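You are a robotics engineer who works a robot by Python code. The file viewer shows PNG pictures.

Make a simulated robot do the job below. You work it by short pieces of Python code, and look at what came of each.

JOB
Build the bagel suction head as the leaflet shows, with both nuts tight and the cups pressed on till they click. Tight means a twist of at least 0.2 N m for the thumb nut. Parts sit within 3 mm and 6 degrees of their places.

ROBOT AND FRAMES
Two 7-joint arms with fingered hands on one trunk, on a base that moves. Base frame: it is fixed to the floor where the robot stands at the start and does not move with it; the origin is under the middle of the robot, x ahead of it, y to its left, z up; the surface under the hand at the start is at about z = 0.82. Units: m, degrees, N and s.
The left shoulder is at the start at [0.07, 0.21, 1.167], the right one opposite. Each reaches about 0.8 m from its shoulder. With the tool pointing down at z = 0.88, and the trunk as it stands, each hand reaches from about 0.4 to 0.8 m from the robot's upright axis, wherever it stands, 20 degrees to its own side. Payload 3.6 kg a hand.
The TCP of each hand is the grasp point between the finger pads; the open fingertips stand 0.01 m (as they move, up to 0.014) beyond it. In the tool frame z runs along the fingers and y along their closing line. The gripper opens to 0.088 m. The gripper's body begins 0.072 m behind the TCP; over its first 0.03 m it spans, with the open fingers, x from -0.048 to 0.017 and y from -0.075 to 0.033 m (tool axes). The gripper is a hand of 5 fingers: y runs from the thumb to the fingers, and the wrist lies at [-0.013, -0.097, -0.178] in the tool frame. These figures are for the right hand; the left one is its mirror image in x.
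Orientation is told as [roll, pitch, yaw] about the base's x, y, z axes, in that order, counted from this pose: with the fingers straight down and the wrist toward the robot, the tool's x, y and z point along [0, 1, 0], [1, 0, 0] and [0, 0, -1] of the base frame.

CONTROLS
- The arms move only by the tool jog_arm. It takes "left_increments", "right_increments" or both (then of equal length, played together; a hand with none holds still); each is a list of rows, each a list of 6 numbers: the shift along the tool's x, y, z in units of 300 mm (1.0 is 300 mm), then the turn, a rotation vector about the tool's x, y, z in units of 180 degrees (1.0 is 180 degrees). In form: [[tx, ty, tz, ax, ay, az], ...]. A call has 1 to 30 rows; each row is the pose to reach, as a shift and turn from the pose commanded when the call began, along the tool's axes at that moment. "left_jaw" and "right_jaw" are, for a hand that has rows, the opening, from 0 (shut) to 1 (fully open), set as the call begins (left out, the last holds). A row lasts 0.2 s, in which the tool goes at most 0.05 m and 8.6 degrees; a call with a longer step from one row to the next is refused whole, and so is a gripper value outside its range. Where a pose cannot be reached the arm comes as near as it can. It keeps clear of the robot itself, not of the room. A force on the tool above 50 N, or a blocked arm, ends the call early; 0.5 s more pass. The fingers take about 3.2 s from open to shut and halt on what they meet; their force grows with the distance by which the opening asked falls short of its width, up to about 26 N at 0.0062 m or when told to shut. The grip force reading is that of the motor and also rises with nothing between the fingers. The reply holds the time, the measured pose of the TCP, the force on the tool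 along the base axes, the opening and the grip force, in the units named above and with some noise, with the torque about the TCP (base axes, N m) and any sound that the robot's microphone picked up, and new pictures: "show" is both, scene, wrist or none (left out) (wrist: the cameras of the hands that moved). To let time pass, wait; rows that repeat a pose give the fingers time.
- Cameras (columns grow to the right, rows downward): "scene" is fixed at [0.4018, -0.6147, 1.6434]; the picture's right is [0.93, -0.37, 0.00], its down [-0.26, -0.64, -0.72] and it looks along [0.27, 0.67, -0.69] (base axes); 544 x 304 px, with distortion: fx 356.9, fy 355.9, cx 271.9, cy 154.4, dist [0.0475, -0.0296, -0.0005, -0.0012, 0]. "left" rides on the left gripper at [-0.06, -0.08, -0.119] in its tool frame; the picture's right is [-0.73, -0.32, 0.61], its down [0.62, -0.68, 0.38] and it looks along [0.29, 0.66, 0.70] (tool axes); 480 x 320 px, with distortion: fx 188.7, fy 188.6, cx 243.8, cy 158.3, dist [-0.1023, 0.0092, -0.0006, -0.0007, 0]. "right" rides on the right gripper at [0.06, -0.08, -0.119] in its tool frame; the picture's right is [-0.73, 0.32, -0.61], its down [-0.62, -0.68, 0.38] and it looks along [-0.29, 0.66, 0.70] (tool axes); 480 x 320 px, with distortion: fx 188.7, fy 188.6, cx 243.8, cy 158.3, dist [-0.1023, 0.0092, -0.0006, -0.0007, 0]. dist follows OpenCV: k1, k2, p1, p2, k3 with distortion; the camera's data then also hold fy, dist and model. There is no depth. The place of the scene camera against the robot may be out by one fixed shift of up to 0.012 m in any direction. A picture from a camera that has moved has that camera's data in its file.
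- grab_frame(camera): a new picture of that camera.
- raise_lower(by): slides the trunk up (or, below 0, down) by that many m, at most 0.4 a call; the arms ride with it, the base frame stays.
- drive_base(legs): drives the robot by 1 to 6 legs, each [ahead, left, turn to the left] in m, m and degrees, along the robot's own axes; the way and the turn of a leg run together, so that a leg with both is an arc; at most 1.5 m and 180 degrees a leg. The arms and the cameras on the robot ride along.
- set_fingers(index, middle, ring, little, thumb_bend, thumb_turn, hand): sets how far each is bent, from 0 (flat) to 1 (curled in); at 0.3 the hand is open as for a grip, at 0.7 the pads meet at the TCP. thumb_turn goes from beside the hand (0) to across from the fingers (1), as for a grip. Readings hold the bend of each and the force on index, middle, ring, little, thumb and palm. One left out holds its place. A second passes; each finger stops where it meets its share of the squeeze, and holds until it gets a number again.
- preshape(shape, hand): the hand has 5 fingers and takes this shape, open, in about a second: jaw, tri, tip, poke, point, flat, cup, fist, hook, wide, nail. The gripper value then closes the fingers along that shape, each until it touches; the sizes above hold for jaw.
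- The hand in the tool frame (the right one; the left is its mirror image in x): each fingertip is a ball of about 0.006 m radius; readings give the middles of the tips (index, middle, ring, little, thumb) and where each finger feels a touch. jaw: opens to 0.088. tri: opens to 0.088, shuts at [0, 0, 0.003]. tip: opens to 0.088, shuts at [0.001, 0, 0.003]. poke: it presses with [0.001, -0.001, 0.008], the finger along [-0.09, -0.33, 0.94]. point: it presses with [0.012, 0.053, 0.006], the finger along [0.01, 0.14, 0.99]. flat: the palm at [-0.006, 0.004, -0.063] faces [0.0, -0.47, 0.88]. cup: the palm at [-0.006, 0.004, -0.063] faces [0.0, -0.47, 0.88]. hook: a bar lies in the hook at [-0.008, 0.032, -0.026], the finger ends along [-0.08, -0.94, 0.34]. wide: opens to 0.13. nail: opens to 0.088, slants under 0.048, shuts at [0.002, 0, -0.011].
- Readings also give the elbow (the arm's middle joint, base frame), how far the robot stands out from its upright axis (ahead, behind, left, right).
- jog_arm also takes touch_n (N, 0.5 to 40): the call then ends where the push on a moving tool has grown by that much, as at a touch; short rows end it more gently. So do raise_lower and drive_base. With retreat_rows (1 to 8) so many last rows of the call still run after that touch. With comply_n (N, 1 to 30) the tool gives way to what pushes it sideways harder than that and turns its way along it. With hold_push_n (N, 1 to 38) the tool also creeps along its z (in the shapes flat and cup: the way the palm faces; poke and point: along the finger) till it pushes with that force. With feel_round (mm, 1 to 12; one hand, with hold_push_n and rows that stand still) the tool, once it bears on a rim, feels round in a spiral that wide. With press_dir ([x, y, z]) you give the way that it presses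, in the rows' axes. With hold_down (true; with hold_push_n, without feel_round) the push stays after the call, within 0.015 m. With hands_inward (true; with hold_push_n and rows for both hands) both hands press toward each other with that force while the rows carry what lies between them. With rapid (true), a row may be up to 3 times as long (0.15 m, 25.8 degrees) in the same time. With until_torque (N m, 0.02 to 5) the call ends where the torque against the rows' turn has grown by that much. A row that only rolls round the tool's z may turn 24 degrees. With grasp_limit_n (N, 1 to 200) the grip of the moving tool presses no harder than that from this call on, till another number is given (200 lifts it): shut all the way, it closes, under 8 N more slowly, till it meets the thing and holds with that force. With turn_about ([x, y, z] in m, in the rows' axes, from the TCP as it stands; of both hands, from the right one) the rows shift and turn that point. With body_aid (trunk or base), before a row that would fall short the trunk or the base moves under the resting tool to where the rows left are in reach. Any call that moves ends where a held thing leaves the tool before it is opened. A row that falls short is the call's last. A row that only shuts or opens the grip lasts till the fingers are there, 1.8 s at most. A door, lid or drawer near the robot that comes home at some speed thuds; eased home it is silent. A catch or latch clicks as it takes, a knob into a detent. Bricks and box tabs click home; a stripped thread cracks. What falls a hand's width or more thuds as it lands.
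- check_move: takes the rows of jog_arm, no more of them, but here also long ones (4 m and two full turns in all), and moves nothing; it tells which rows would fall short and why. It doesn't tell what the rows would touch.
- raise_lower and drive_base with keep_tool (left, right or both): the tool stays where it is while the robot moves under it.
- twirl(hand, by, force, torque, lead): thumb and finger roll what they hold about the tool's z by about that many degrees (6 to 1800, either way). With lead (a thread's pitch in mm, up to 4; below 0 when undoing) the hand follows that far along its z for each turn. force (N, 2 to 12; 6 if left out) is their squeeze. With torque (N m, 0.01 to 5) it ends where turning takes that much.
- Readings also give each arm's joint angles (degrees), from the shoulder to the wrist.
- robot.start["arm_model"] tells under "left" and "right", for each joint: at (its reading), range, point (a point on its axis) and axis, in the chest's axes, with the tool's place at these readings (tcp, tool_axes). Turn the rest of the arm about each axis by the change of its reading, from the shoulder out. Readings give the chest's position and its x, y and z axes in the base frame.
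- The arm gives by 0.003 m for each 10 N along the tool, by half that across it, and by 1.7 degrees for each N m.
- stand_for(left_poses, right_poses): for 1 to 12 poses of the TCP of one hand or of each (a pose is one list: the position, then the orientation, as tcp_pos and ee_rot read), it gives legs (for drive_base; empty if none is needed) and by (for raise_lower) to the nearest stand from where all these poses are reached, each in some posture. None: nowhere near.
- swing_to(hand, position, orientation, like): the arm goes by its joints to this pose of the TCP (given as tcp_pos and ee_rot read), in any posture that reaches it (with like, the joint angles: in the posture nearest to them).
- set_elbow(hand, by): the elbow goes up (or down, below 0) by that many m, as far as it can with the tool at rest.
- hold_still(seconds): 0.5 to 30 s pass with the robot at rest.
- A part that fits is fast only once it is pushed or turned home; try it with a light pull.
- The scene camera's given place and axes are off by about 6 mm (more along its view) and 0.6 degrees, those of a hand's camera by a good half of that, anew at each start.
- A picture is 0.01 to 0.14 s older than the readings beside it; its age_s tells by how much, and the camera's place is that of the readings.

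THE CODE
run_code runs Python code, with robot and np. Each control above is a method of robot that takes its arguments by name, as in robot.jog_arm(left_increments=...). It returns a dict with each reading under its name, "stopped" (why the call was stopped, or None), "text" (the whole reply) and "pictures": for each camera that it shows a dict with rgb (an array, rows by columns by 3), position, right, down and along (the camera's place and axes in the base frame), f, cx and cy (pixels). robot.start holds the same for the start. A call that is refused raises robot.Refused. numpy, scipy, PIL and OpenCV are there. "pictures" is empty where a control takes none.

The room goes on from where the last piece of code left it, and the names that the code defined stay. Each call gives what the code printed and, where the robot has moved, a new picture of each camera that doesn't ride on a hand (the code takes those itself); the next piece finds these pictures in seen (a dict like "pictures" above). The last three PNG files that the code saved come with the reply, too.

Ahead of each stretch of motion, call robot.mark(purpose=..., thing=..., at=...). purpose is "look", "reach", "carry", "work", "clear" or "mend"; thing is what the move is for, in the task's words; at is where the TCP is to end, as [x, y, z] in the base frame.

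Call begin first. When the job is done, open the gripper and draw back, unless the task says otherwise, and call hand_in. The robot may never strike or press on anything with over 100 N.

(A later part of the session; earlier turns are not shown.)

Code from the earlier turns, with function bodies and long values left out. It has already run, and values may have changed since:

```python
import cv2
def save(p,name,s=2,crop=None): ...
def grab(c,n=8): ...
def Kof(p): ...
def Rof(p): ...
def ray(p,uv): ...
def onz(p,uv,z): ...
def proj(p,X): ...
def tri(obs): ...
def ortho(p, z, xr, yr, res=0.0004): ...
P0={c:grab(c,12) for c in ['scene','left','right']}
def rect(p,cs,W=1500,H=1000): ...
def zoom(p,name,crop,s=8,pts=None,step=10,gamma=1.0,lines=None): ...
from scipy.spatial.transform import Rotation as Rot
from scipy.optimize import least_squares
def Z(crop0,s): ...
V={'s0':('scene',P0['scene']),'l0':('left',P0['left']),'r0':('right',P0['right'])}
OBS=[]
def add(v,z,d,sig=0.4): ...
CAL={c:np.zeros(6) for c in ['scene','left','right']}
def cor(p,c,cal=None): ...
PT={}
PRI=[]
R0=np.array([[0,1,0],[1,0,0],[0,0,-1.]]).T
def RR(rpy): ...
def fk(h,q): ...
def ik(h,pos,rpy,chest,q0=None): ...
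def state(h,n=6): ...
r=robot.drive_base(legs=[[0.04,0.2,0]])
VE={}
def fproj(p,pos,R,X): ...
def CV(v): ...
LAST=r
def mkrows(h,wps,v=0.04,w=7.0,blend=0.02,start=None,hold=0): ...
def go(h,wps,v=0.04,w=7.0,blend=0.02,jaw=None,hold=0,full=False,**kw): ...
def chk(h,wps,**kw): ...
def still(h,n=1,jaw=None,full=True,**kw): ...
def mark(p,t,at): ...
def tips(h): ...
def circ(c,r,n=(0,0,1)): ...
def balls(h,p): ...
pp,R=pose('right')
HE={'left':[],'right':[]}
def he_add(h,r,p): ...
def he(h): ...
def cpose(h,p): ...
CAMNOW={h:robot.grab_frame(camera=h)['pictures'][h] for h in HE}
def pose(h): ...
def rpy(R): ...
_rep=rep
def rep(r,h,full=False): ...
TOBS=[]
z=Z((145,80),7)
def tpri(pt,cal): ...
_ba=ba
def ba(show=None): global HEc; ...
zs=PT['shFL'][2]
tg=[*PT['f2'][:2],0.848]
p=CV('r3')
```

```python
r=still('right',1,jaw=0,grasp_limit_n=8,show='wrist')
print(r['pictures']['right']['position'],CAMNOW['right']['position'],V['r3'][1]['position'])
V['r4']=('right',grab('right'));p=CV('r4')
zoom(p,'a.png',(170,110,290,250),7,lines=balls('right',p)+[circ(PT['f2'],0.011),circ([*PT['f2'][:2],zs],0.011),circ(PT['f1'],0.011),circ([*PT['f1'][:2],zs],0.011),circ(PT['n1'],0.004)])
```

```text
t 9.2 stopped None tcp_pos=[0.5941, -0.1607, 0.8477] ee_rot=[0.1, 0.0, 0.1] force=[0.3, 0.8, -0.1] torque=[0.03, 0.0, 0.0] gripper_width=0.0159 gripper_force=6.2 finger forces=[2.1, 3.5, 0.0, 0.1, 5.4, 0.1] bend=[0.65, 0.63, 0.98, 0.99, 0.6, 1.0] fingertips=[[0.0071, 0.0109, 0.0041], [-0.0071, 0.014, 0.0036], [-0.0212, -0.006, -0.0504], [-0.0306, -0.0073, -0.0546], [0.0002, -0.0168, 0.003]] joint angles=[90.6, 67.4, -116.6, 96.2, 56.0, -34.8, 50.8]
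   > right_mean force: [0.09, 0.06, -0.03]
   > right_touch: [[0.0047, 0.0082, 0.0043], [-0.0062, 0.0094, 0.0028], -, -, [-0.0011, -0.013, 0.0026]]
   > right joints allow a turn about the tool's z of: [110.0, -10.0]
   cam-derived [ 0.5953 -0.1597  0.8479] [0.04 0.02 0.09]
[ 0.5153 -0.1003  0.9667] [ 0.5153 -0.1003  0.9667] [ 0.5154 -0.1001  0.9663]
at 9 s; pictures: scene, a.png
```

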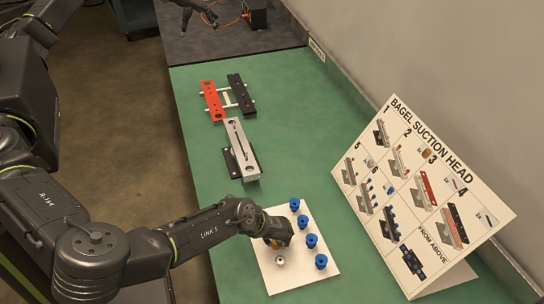

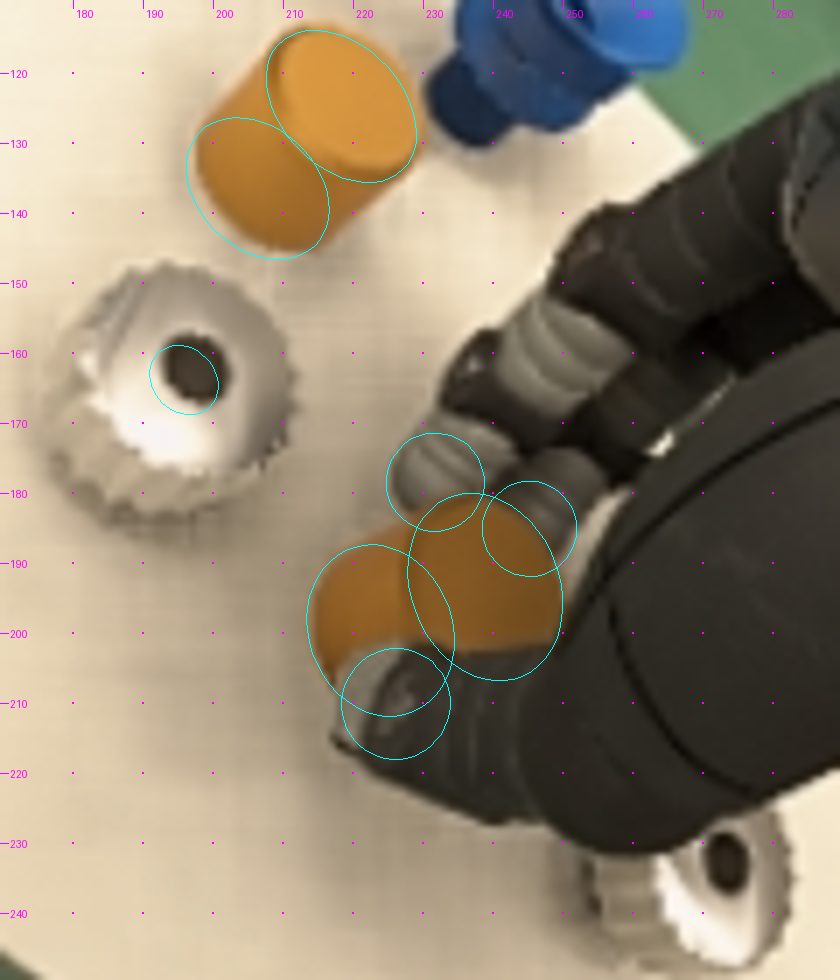

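```python
off=np.array([-0.0025,-0.0013,0])
o=[0,0,35]
tg=np.r_[(PT['pkL']-RR(o)@off)[:2],0.924]
p0,_=pose('right')
wps=[([p0[0],p0[1],0.90],None),([0.59,-0.05,0.972],[0,0,10]),([tg[0],tg[1],0.972],o),(tg,o)]
chk('right',wps)
mark('carry','first filter',tg)
go('right',wps,full=True)
V['r5']=('right',grab('right'));p=CV('r5')
def inhand(h,X): pp,R=pose(h);return pp+R@np.array(X)
L=[circ(PT['pkL'],0.013),circ(inhand('right',off+[0,0,-0.0034]),0.011),circ(inhand('right',off+[0,0,0.0186]),0.011)]
zoom(p,'a.png',(140,100,320,280),6,lines=L,pts=[PT[k] for k in ['bFL','bNL','sLt','sLb','gsR','psR','pFR','pNR','gFR']])
V['l5']=('left',grab('left'))
zoom(CV('l5'),'b.png',(330,120,440,220),9,lines=L,pts=[PT[k] for k in ['bFL','bNL','sLt','sLb']])
```

```text
every row is in reach
right fingertips at the last pose, as now bent (base frame): [[0.618, 0.291, 0.918], [0.628, 0.281, 0.919], [0.62, 0.259, 0.972], [0.624, 0.251, 0.977], [0.599, 0.269, 0.919]]
t 13.8 stopped None tcp_pos=[0.6112, 0.2795, 0.9242] ee_rot=[0.0, 0.2, 34.7] force=[-0.6, 0.2, -1.1] torque=[0.01, 0.01, -0.01] gripper_width=0.0162 gripper_force=8.0 finger forces=[2.6, 5.0, 0.0, 0.0, 7.1, 0.0] bend=[0.66, 0.63, 1.0, 1.0, 0.61, 1.0] fingertips=[[0.0069, 0.0118, 0.0029], [-0.0076, 0.0139, 0.0031], [-0.0212, -0.0042, -0.0556], [-0.0319, -0.0042, -0.0589], [0.0011, -0.0168, 0.0029]] joint angles=[93.4, 12.7, -106.2, 84.5, 66.2, -47.6, 50.6]
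   > right_touch: [[0.0045, 0.0081, 0.0032], [-0.0068, 0.0102, 0.0033], -, -, [-0.001, -0.0129, 0.0022]]
   > right joints allow a turn about the tool's z of: [90.0, -80.0]
   cam-derived [0.6113 0.2796 0.9233] [ 0.04  0.21 34.67]
at 14 s; pictures: scene, a.png, b.png
```

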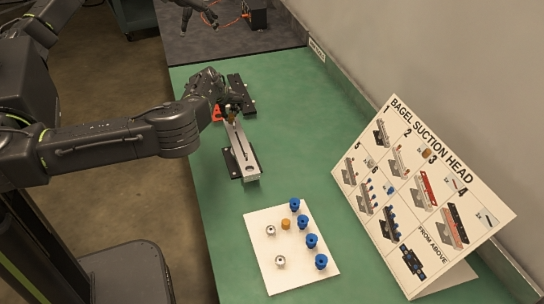

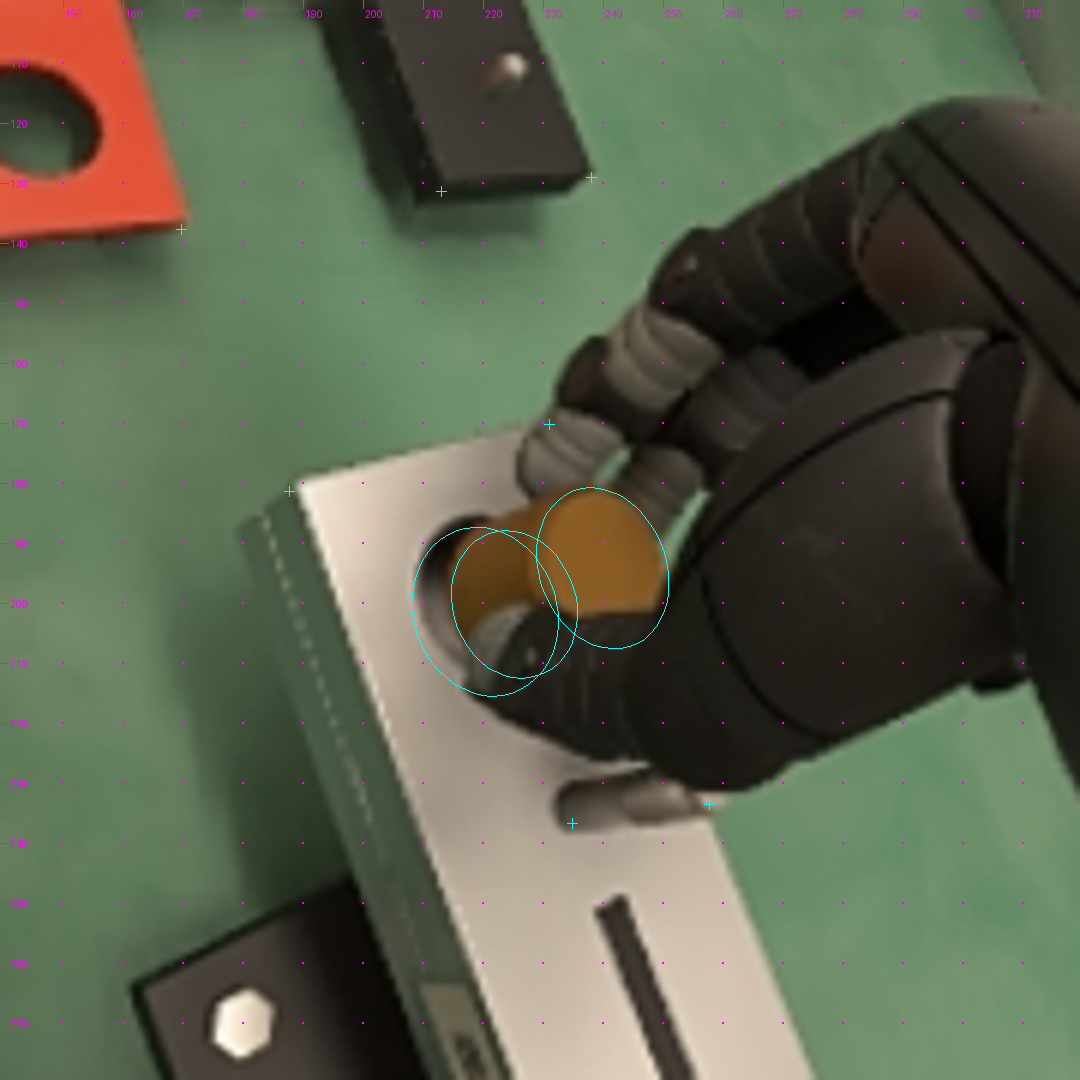

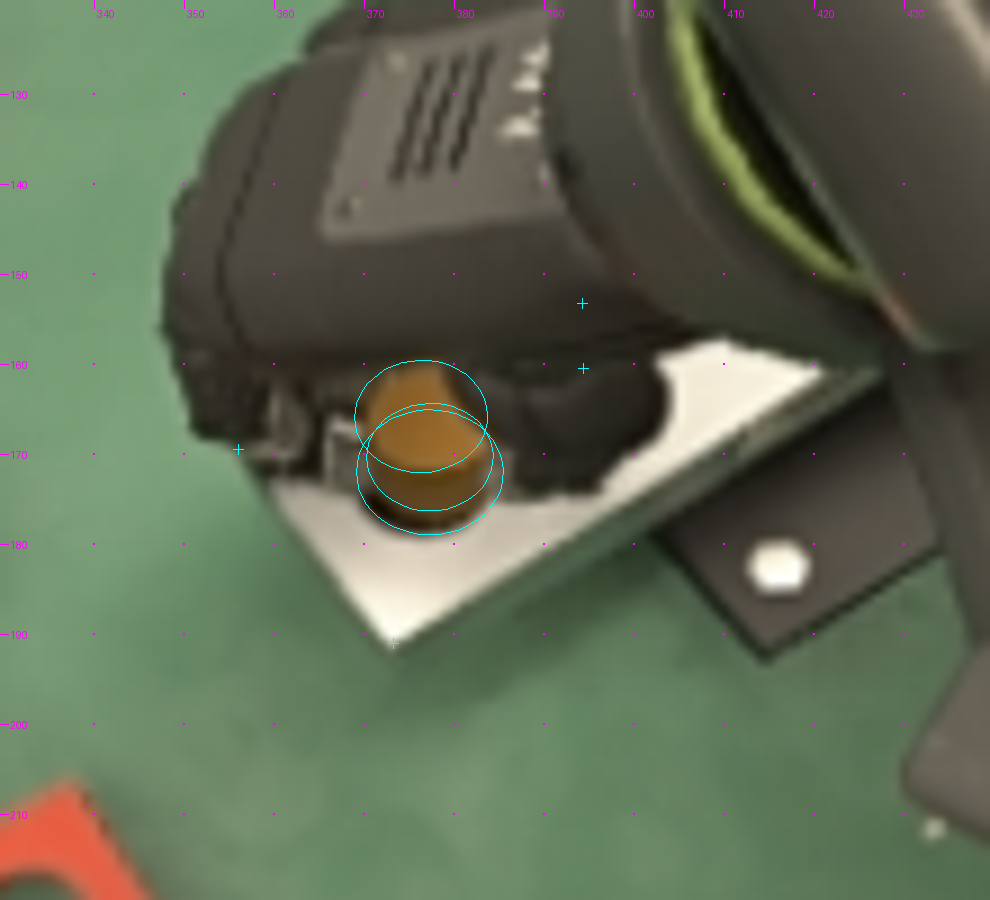

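```python
import inspect
add('r4',Z((170,110),7),dict(f1=(349,97),n1=(194,368),n2=(726,862)))
add('r3',Z((100,40),5),dict(c1=(568,109),c2=(787,336),shFL=(486,84),n1=(489,618),n2=(872,968),f1=(600,420)))
add('r5',Z((140,100),6),dict(bNL=(297,485),sLb=(578,809),boltL=(244,1022),gFR=(188,217),pFR=(592,168),pNR=(441,180),pn4=(514,64)),0.6)
p=CV('r5')
d=onz(p,proj(p,PT['pkL'])+[0.8,-1.1],PT['pkL'][2])-inhand('right',off);print(d)
p0,_=pose('right')
tg=np.r_[p0[:2]+d[:2],0.906]
mark('carry','first filter',tg)
go('right',[([*tg[:2],0.919],None),(tg,None)],v=0.004,blend=0.001,touch_n=3,full=True)
V['r6']=('right',grab('right'));p=CV('r6')
zoom(p,'a.png',(170,140,290,260),7)
```

```text
[ 0.0013  0.0012 -0.0264]
t 15.6 stopped stopped in row 6 (right hand): the force on the tool changed by as much as was asked; the commanded pose now lies on the row's line, as far along as the tool got tcp_pos=[0.6146, 0.2813, 0.9129] ee_rot=[0.0, 0.2, 34.7] force=[0.6, -0.3, -1.2] torque=[0.0, -0.04, 0.01] gripper_width=0.0145 gripper_force=8.1 finger forces=[2.3, 6.0, 0.1, 0.0, 7.3, 0.0] bend=[0.64, 0.62, 1.0, 1.0, 0.61, 1.0] fingertips=[[0.0073, 0.0102, 0.0042], [-0.008, 0.0136, 0.0042], [-0.0212, -0.0042, -0.0556], [-0.0319, -0.0042, -0.0589], [0.0003, -0.0171, 0.0022]] joint angles=[92.0, 12.1, -106.3, 83.1, 65.3, -47.0, 50.3]
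   > right_touch: [[0.0054, 0.0079, 0.0043], [-0.0061, 0.0099, 0.0044], -, -, [-0.0013, -0.013, 0.0028]]
   > right joints allow a turn about the tool's z of: [90.0, -80.0]
   > stopped in row 6 (right hand): the force on the tool changed by as much as was asked; the commanded pose now lies on the row's line, as far along as the tool got
   cam-derived [0.6132 0.2816 0.9137] [ 0.01  0.19 34.73]
at 16 s; pictures: scene, a.png
```

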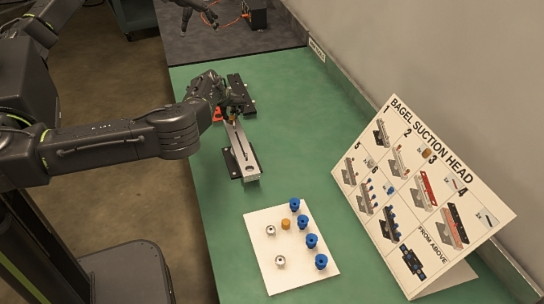

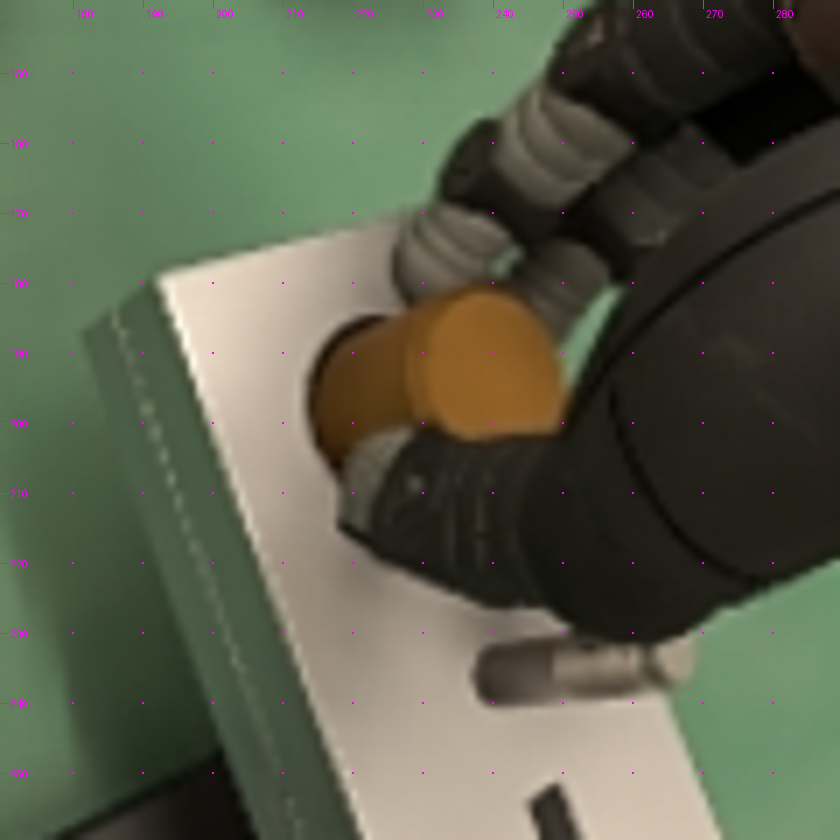

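```python
p0,_=pose('right')
go('right',[([*p0[:2],0.906],None)],v=0.003,blend=0.001,touch_n=5,hold=2,full=True)
V['r6']=('right',grab('right'));p=CV('r6')
zoom(p,'a.png',(170,140,290,260),7)
```

```text
t 17.1 stopped None tcp_pos=[0.6142, 0.2807, 0.9058] ee_rot=[-0.1, 0.1, 34.7] force=[1.3, 2.4, 2.9] torque=[-0.03, -0.04, 0.01] gripper_width=0.0179 gripper_force=7.3 finger forces=[3.2, 9.3, 0.0, 0.0, 7.2, 0.0] bend=[0.65, 0.63, 1.0, 1.0, 0.59, 1.0] fingertips=[[0.0071, 0.0119, 0.0028], [-0.0079, 0.0135, 0.0026], [-0.0212, -0.0042, -0.0556], [-0.0319, -0.0042, -0.0589], [0.001, -0.0166, 0.002]] joint angles=[91.1, 12.1, -106.5, 82.9, 64.1, -46.4, 50.8]
   > right_mean force: [1.23, 1.81, 3.17]
   > right_touch: [[0.0052, 0.0088, 0.0038], [-0.0077, 0.0113, 0.006], -, -, [0.0, -0.0128, 0.0022]]
   > right joints allow a turn about the tool's z of: [90.0, -80.0]
   cam-derived [0.6137 0.2821 0.9054] [-0.    0.07 34.76]
at 17 s; pictures: scene, a.png
```

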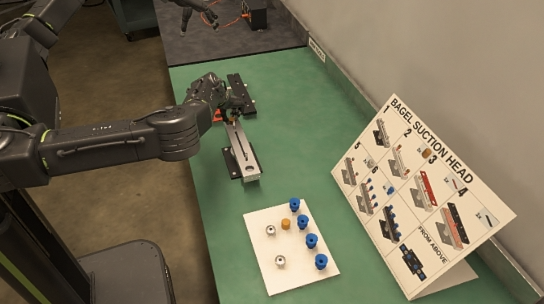

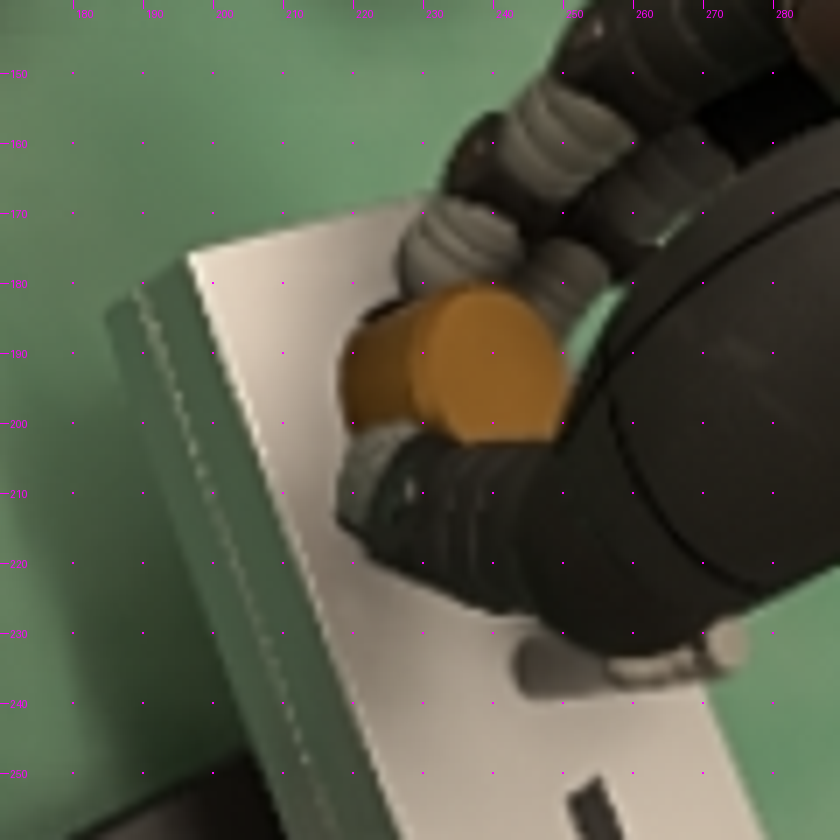

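```python
ba(['f1','f2','n1','n2','c1','c2','pkL','pkR','shFL','sLt','sRt','gsR'])
p0,_=pose('right')
tg=[*PT['f1'][:2],0.895];o=[0,0,-90]
wps=[([*p0[:2],0.965],None),([0.625,-0.03,0.965],[0,0,-70]),([*tg[:2],0.93],o),(tg,o)]
chk('right',wps)
ch=np.array(LAST['chest position'])
print(ik('right',np.array(tg),o,ch),ik('right',np.array([.6,.06,.91]),[0,0,-45],ch),len(mkrows('right',wps)))
mark('clear','first filter',wps[0][0])
still('right',1,jaw=0.4)
zoom(grab('right'),'a.png',(170,140,290,260),7)
```

```text
cost 38.45779157965407 228
scene [0.8 7.  7.7] [0.6  0.15 0.21] [4.  3.5 2.8]
left [1.4 1.  5.6] [-0.14  0.11  0.14] [1.2 1.3 1.5]
right [ 3.   1.1 -2.5] [ 0.09 -0.25 -0.06] [0.6 0.6 1.5]
r1 [ 0.2 -0.1 -0.1] [-0.1  -0.02 -0.05]
r2 [-0.2 -0.5  0.3] [-0.08  0.02 -0.02]
r3 [-0.1  0.  -0.1] [-0.    0.03 -0.01]
r4 [-0.2  0.3 -0.1] [0.04 0.03 0.02]
r5 [-0.   0.1 -0.1] [ 0.08  0.   -0.  ]
c1 [ 0.6803 -0.075   0.8666] [1.2 0.8 1.5] []
c2 [ 0.6767 -0.1345  0.8666] [1.2 0.8 1.5] []
f1 [ 0.6375 -0.1163  0.8519] [1.2 0.8 1.6] []
f2 [ 0.5939 -0.1616  0.8519] [1.1 0.9 1.6] []
gsR [0.597  0.4338 0.8406] [1.6 1.3 2.1] []
n1 [ 0.5936 -0.1205  0.8476] [1.1 0.8 1.6] []
n2 [ 0.5838 -0.2098  0.8476] [1.  1.  1.6] []
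pkL [0.6125 0.2774 0.8976] [1.3 0.8 1.6] []
pkR [0.5989 0.0593 0.8976] [1.2 0.8 1.5] []
sLt [0.6109 0.243  0.9286] [1.2 0.7 1.6] []
sRt [0.6016 0.094  0.9286] [1.1 0.7 1.6] []
shFL [ 0.7228 -0.0481  0.8294] [1.4 0.9 1.7] []
every row is in reach
right fingertips at the last pose, as now bent (base frame): [[0.645, -0.13, 0.891], [0.63, -0.132, 0.891], [0.617, -0.114, 0.949], [0.607, -0.114, 0.953], [0.639, -0.101, 0.892]]
(array([ 105.,   25., -141.,   69.,   91.,  -78.,  131.]), 0.0) (array([ 111.,   18., -135.,   97.,   73.,  -70.,  127.]), 0.0) 22
t 19.1 stopped None tcp_pos=[0.6145, 0.2802, 0.9058] ee_rot=[-0.1, 0.2, 34.7] force=[1.0, 0.5, 1.2] torque=[0.0, -0.04, -0.03] gripper_width=0.0387 gripper_force=0.1 finger forces=[0.5, 0.7, 0.0, 0.0, 0.1, 0.0] bend=[0.52, 0.51, 0.96, 0.97, 0.53, 1.0] fingertips=[[0.007, 0.0251, 0.003], [-0.007, 0.0271, 0.0025], [-0.0205, -0.0062, -0.0472], [-0.0315, -0.0058, -0.0532], [-0.0003, -0.0242, 0.0021]] joint angles=[91.1, 12.0, -106.5, 82.8, 64.3, -46.5, 50.6]
   > right_mean force: [-0.14, -0.06, 0.71]
   > right_touch: [[0.0096, 0.0259, 0.0096], [-0.009, 0.0262, 0.0101], -, -, -]
   > right joints allow a turn about the tool's z of: [90.0, -80.0]
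   cam-derived [0.6141 0.2814 0.9054] [-0.01  0.16 34.72]
at 19 s; pictures: scene, a.png
```

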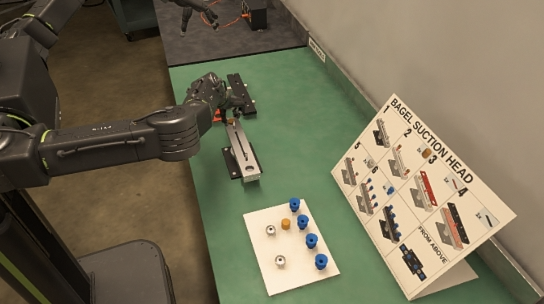

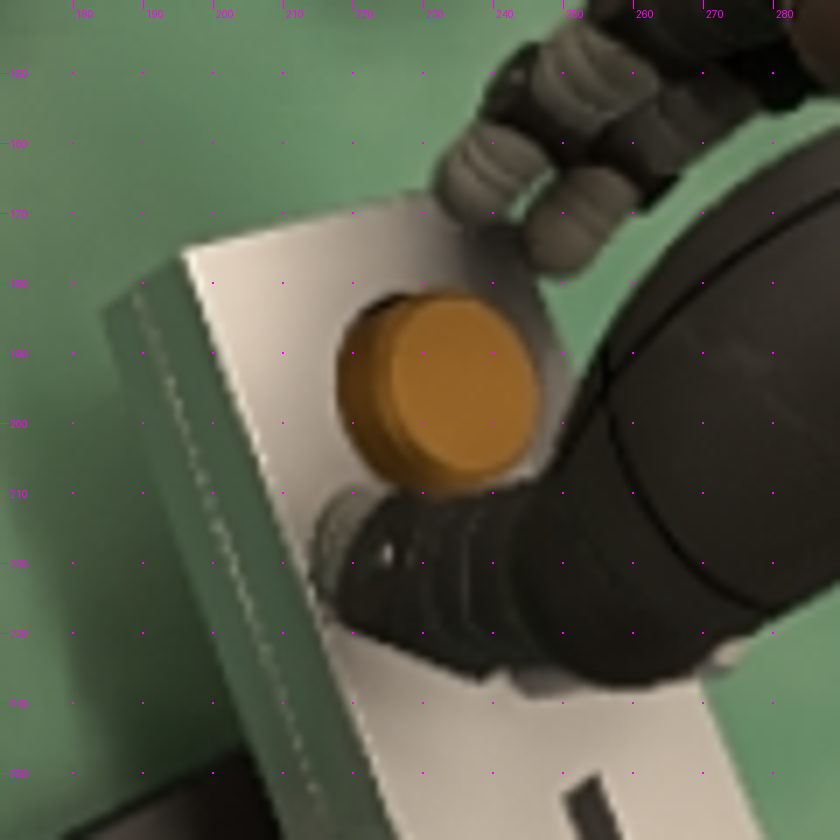

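```python
PRI.append(lambda p,c:[(p['pkL'][2]-0.8961)/0.0007])
mark('reach','second filter',tg)
go('right',wps,full=True)
V['r7']=('right',grab('right'));p=CV('r7')
zs=PT['shFL'][2]
zoom(p,'a.png',(60,100,340,320),4,lines=balls('right',p)+[circ(PT['f1'],0.011),circ([*PT['f1'][:2],zs],0.011)]+[circ(PT[k],0.015) for k in ['c1','c2','c3','c4']],pts=[PT[k] for k in ['n1','n2','shFR','shNR','shFL']])
```

```text
t 24.8 stopped None tcp_pos=[0.6369, -0.1181, 0.8934] ee_rot=[-0.1, 0.1, -90.1] force=[0.6, 0.1, 0.1] torque=[0.0, -0.02, 0.03] gripper_width=0.0364 gripper_force=0.0 finger forces=[0.0, 0.0, 0.0, 0.1, 0.0, 0.0] bend=[0.54, 0.54, 0.95, 0.97, 0.53, 1.0] fingertips=[[0.0069, 0.0223, 0.0032], [-0.008, 0.0225, 0.0029], [-0.0205, -0.0062, -0.0472], [-0.0315, -0.0058, -0.0532], [-0.0003, -0.0242, 0.0021]] joint angles=[106.0, 26.0, -141.1, 71.7, 90.1, -78.0, 132.2]
   > right joints allow a turn about the tool's z of: [10.0, -90.0]
   cam-derived [ 0.6361 -0.1198  0.8941] [ -0.04   0.01 -90.09]
at 25 s; pictures: scene, a.png
```

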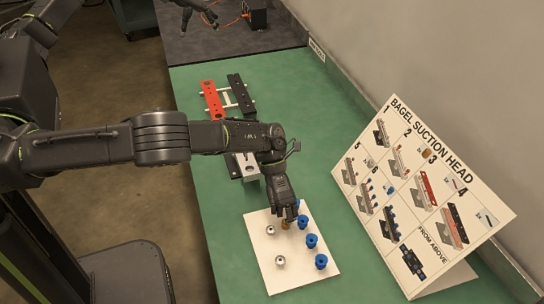

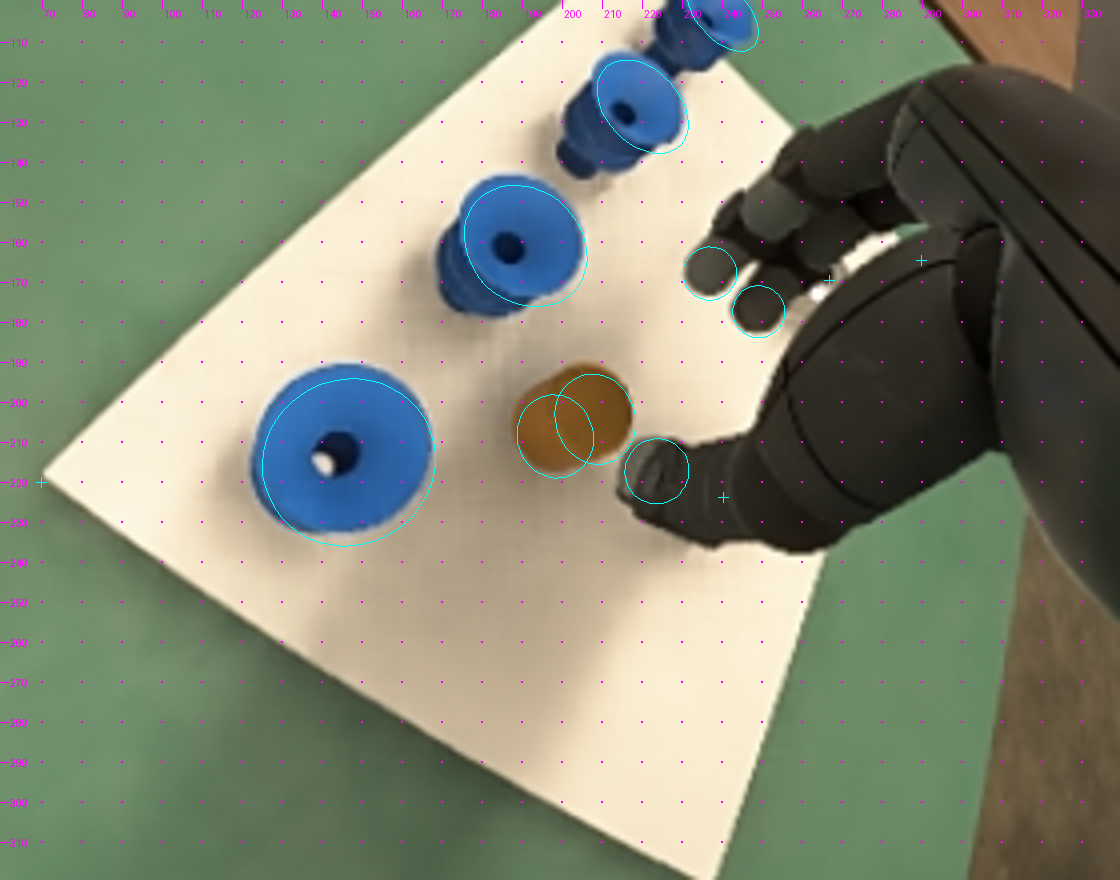

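```python
def ba(show=None):
    global HEc;HEc={h:he(h) for h in HE}
    names=sorted({k for _,k,_,_ in OBS})
    for k in names:
        if k not in PT:
            o=[(CV(v),uv) for v,kk,uv,_ in OBS if kk==k]
            PT[k]=tri(o)[0] if len(o)>1 else onz(o[0][0],o[0][1],0.87)
    cams=list(CAL);vs=[v for v in V if any(o[0]==v for o in OBS)];n0=18+6*len(vs)
    def un(x):
        return {c:x[6*i:6*i+6] for i,c in enumerate(cams)},{v:x[18+6*i:24+6*i] for i,v in enumerate(vs)},{k:x[n0+3*i:n0+3+3*i] for i,k in enumerate(names)}
    byv={}
    for v in vs:
        o=[o for o in OBS if o[0]==v];byv[v]=(np.array([names.index(a[1]) for a in o]),np.array([a[2] for a in o]),np.array([a[3] for a in o])[:,None],Rof(V[v][1]))
    X0=np.concatenate([PT[k] for k in names])
    def f(x):
        cal,ve,pt=un(x);r=[];XX=x[n0:].reshape(-1,3)
        for v,(ix,uv,sg,R) in byv.items():
            c,p=V[v];e=cal[c]+ve[v]
            r.append(((fproj(p,p['position']+R.T@e[:3],cv2.Rodrigues(e[3:])[0]@R,XX[ix])-uv)/sg).ravel())
            r.append(ve[v][:3]/0.0008);r.append(ve[v][3:]/np.radians(0.08))
        for c in cams:
            s=(0.009,0.6) if c=='scene' else (0.0025,0.3)
            r.append(cal[c][:3]/s[0]);r.append(cal[c][3:]/np.radians(s[1]))
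        for g in PRI: r.append(np.ravel(g(pt,cal)))
        r.append((x[n0:]-X0)/0.5)
        return np.concatenate(r)
    x0=np.concatenate([CAL[c] for c in cams]+[VE.get(v,np.zeros(6)) for v in vs]+[X0])
    s=least_squares(f,x0,x_scale=0.001,loss='soft_l1',f_scale=2,max_nfev=25)
    cal,ve,pt=un(s.x);CAL.update(cal);PT.update(pt);VE.update(ve)
    C=np.sqrt(np.diag(np.linalg.inv(s.jac.T@s.jac)))
    print('cost',round(s.cost,1),len(s.fun)-len(x0)-len(X0))
    for i,c in enumerate(cams): print(c,(CAL[c][:3]*1000).round(1),np.degrees(CAL[c][3:]).round(2),(C[6*i:6*i+3]*1000).round(1))
    for v in vs[-4:]: print(v,(VE[v][:3]*1000).round(1),np.degrees(VE[v][3:]).round(2))
    for i,k in enumerate(names):
        e=[(v,round(float(np.linalg.norm(proj(CV(v),PT[k])-uv)),1)) for v,kk,uv,_ in OBS if kk==k]
        e=[a for a in e if a[1]>0.9]
        if show is None or k in show or e: print(k,PT[k],(C[n0+3*i:n0+3+3*i]*1000).round(1),e)
def verr(v): return Rof(V[v][1]).T@VE.get(v,np.zeros(6))[:3]
add('r7',Z((60,100),4),dict(c1=(343,443),c2=(521,235),c3=(638,99),f1=(591,408),shFL=(42,473)),0.5)
ba(['f1','n1','n2','c1','c2','c3','c4','pkL','pkR','shFL','sLt','sRt','gsR'])
tg=np.r_[PT['f1'][:2],PT['f1'][2]-0.003]-verr('r7');print(tg)
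mark('reach','second filter',tg)
go('right',[([*tg[:2],0.88],[0,0,-90]),(tg,None)],v=0.015,blend=0.005)
V['r8']=('right',grab('right'));p=CV('r8')
zs=PT['shFL'][2]
zoom(p,'a.png',(100,80,320,260),5,lines=balls('right',p)+[circ(PT['f1'],0.011),circ([*PT['f1'][:2],zs],0.011)]+[circ(PT[k],0.015) for k in ['c1','c2','c3','c4']])
```

```text
cost 39.9 239
scene [2.6 8.  6.4] [0.63 0.18 0.16] [4.  3.5 3. ]
left [2.2 0.1 6.3] [-0.1   0.12  0.1 ] [1.3 1.3 1.2]
right [ 3.3  1.7 -1.1] [ 0.13 -0.22 -0.08] [0.5 0.5 0.8]
r3 [-0.2  0.3 -0. ] [ 0.01  0.02 -0.  ]
r4 [-0.3  0.6 -0.3] [0.01 0.01 0.01]
r5 [-0.2  0.4 -0.3] [ 0.04  0.   -0.  ]
r7 [ 0.1  0.7 -0.6] [ 0.02  0.   -0.01]
c1 [ 0.6818 -0.076   0.8646] [0.7 0.6 0.8] []
c2 [ 0.6779 -0.1357  0.8646] [0.7 0.6 0.8] []
c3 [ 0.6741 -0.1954  0.8646] [0.7 0.8 0.8] []
c4 [ 0.6704 -0.255   0.8646] [0.9 0.9 0.8] []
f1 [ 0.6384 -0.1175  0.8501] [0.6 0.6 0.8] []
gsR [0.5978 0.4336 0.8391] [1.4 1.5 1.5] []
n1 [ 0.5943 -0.1216  0.8458] [0.6 0.6 0.9] []
n2 [ 0.5843 -0.2112  0.8458] [0.7 0.8 0.9] []
pkL [0.6133 0.2769 0.8962] [1.  0.9 0.6] []
pkR [0.5997 0.0585 0.8962] [0.7 0.7 0.6] []
sLt [0.6117 0.2424 0.9273] [0.9 0.8 0.9] []
sRt [0.6024 0.0933 0.9273] [0.7 0.7 0.9] []
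shFL [ 0.723  -0.0491  0.8281] [0.7 0.7 0.9] []
[ 0.6388 -0.1183  0.8469]
t 26.3 stopped None tcp_pos=[0.639, -0.1159, 0.8468] ee_rot=[-0.1, 0.1, -90.1] force=[-0.3, 0.0, 0.0] torque=[0.03, 0.03, 0.01] gripper_width=0.0364 gripper_force=0.0
   > right joints allow a turn about the tool's z of: [20.0, -90.0]
   cam-derived [ 0.6394 -0.1159  0.846 ] [ -0.04  -0.01 -90.05]
at 26 s; pictures: scene, a.png
```

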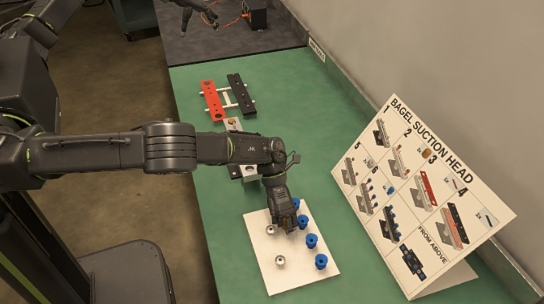

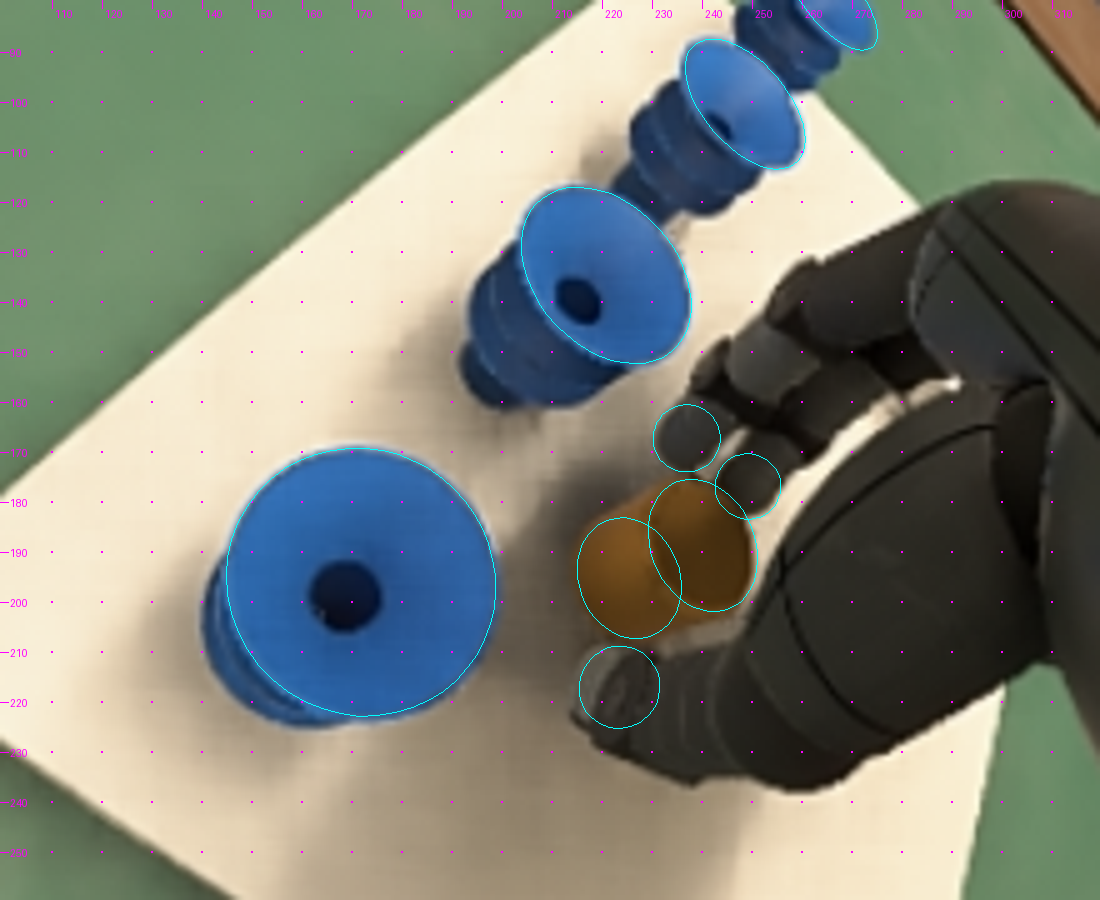

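```python
add('r8',Z((100,80),5),dict(c1=(362,580),c2=(606,273),c3=(742,103),f1=(701,546)),0.6)
def pose(h):
    p,R=cpose(h,CAMNOW[h]);return (p+np.array(LAST[h+'_tcp_pos']))/2,R
def centre3(h):
    t=np.array(LAST[h+'_fingertips'])[[0,1,4],:2]
    c=np.linalg.solve(2*(t[1:]-t[0]),(t[1:]**2).sum(1)-(t[0]**2).sum());return c,np.linalg.norm(t[0]-c)
r=still('right',1,jaw=0,grasp_limit_n=8)
c,rad=centre3('right');print(c,rad)
assert 0.013<rad<0.019 and r['right_gripper_force']>3
off=np.r_[c,0];o=[0,0,-25]
tg=np.r_[(PT['pkR']-RR(o)@off)[:2],0.921]
p0,_=pose('right')
wps=[([p0[0],p0[1],0.90],None),([0.615,-0.03,0.948],[0,0,-50]),([tg[0],tg[1],0.948],o),(tg,o)]
mark('carry','second filter',tg)
go('right',wps,full=True,blend=0.015)
print(centre3('right'))
V['r9']=('right',grab('right'));p=CV('r9')
def inhand(h,X): pp,R=cpose(h,CAMNOW[h]);return pp+R@np.array(X)
L=[circ(PT['pkR'],0.013),circ(inhand('right',off+[0,0,-0.0037]),0.011),circ(inhand('right',off+[0,0,0.0183]),0.011)]
zoom(p,'a.png',(140,100,320,280),6,lines=L,pts=[PT[k] for k in ['bFR','bNR','sRt','sRb']])
zoom(CV('r9'),'b.png',(190,160,270,230),10)
```

```text
t 28.1 stopped None tcp_pos=[0.6389, -0.1159, 0.8468] ee_rot=[-0.1, 0.1, -90.1] force=[-0.1, 0.7, 0.3] torque=[0.01, -0.02, 0.04] gripper_width=0.0168 gripper_force=8.5 finger forces=[3.6, 3.8, 0.0, 0.1, 7.4, 0.1] bend=[0.64, 0.63, 0.99, 1.0, 0.6, 1.0] fingertips=[[0.0075, 0.012, 0.0029], [-0.0085, 0.014, 0.0029], [-0.021, -0.0057, -0.0512], [-0.0299, -0.007, -0.0562], [-0.0001, -0.0169, 0.0015]] joint angles=[98.9, 23.9, -140.3, 66.3, 88.3, -75.1, 133.3]
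   > right_mean force: [0.05, 0.13, 0.29]
   > right_touch: [[0.0045, 0.0085, 0.0035], [-0.006, 0.0105, 0.0033], -, -, [0.0005, -0.0129, 0.0021]]
   > right joints allow a turn about the tool's z of: [20.0, -90.0]
   cam-derived [ 0.6391 -0.116   0.8464] [ -0.04  -0.   -90.05]
[-0.0022 -0.0009] 0.016152922074959514
t 31.2 stopped None tcp_pos=[0.6026, 0.0585, 0.922] ee_rot=[0.2, -0.2, -24.9] force=[-0.7, 0.3, -0.7] torque=[0.01, -0.01, 0.0] gripper_width=0.0168 gripper_force=8.5 finger forces=[3.8, 4.4, 0.1, 0.0, 7.9, 0.0] bend=[0.64, 0.64, 1.0, 1.0, 0.6, 1.0] fingertips=[[0.0075, 0.012, 0.0029], [-0.0063, 0.0134, 0.0025], [-0.021, -0.0038, -0.055], [-0.031, -0.0048, -0.0592], [-0.0001, -0.0169, 0.0015]] joint angles=[110.3, 29.3, -128.5, 105.1, 60.3, -66.5, 111.2]
   > right_touch: [[0.005, 0.0091, 0.0028], [-0.0048, 0.0096, 0.0029], -, -, [-0.0002, -0.0132, 0.0017]]
   > right joints allow a turn about the tool's z of: [70.0, -60.0]
   cam-derived [0.6021 0.0587 0.9216] [  0.15  -0.24 -24.75]
(array([-0.0008, -0.0013]), np.float64(0.015654124668346075))
at 31 s; pictures: scene, a.png, b.png
```

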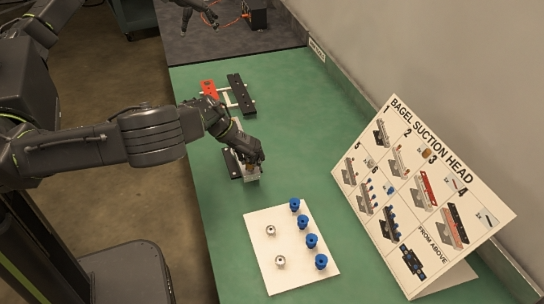

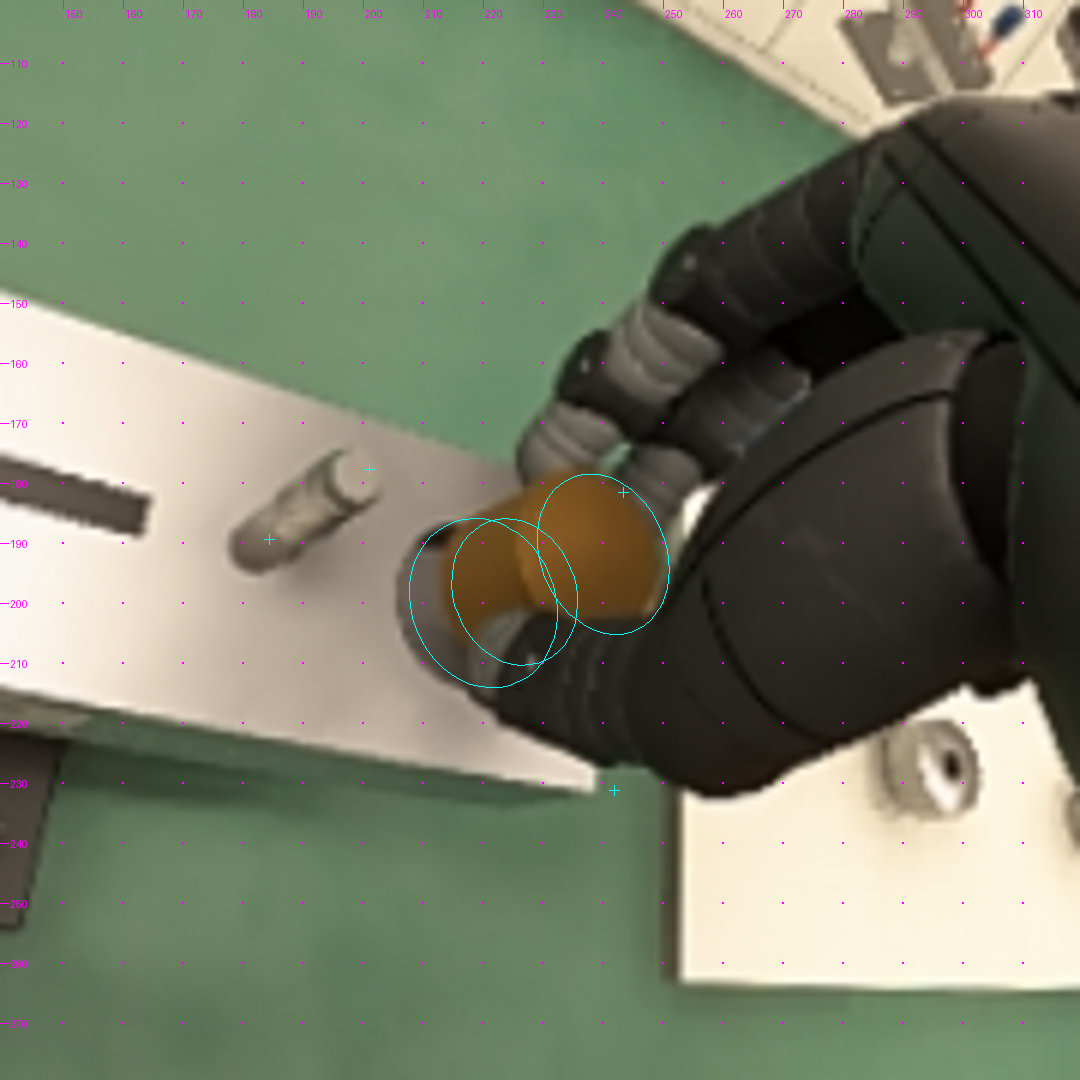

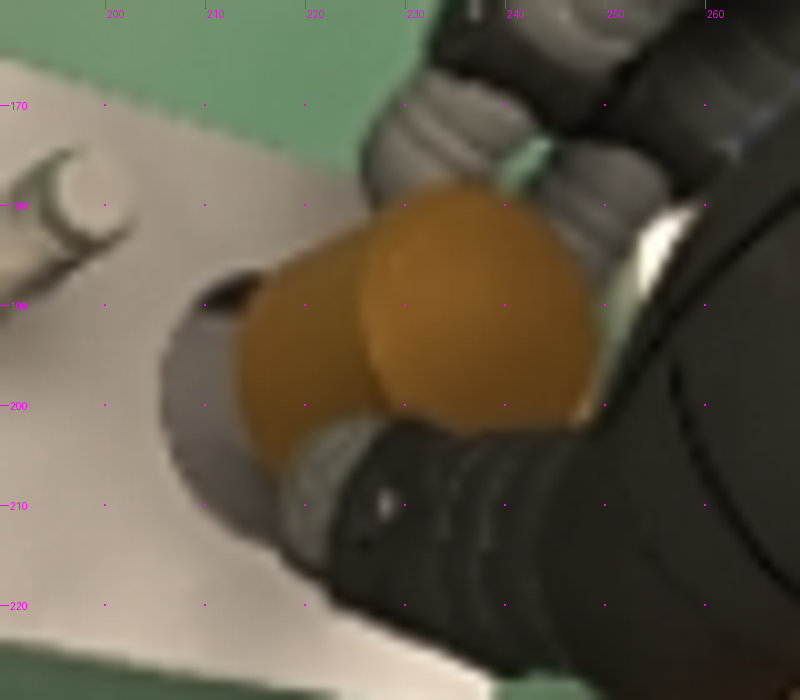

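```python
add('r9',Z((140,100),6),dict(bNR=(596,792),sRb=(257,544),sRt=(357,474),n2=(951,765),shNL=(681,981)),0.6)
d=onz(p,proj(p,PT['pkR'])+[-0.2,1.2],PT['pkR'][2])-inhand('right',off);print(d)
p0,_=pose('right')
tg=np.r_[p0[:2]+d[:2],0.9063]
mark('carry','second filter',tg)
go('right',[([*tg[:2],0.918],None),(tg,None)],v=0.004,blend=0.001,touch_n=5,full=True,hold=1)
zoom(grab('right'),'a.png',(170,140,290,260),7)
```

```text
[-0.0013  0.0014 -0.025 ]
t 32.9 stopped stopped in row 6 (right hand): the force on the tool changed by as much as was asked; the commanded pose now lies on the row's line, as far along as the tool got tcp_pos=[0.6011, 0.0604, 0.9119] ee_rot=[0.3, -0.2, -24.9] force=[0.9, -0.3, -0.6] torque=[-0.01, -0.03, 0.0] gripper_width=0.0168 gripper_force=8.4 finger forces=[4.4, 5.1, 0.1, 0.1, 7.6, 0.0] bend=[0.64, 0.63, 1.0, 1.0, 0.6, 1.0] fingertips=[[0.0075, 0.012, 0.0029], [-0.0063, 0.0134, 0.0025], [-0.021, -0.0038, -0.055], [-0.031, -0.0048, -0.0592], [-0.0001, -0.0169, 0.0015]] joint angles=[108.7, 29.0, -128.5, 104.9, 58.8, -66.5, 112.4]
   > right_touch: [[0.0057, 0.0084, 0.0034], [-0.0054, 0.0097, 0.0034], -, -, [-0.0003, -0.0126, 0.0015]]
   > right joints allow a turn about the tool's z of: [70.0, -60.0]
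   > stopped in row 6 (right hand): the force on the tool changed by as much as was asked; the commanded pose now lies on the row's line, as far along as the tool got
   cam-derived [0.6006 0.0601 0.9123] [  0.19  -0.19 -24.81]
at 33 s; pictures: scene, a.png
```

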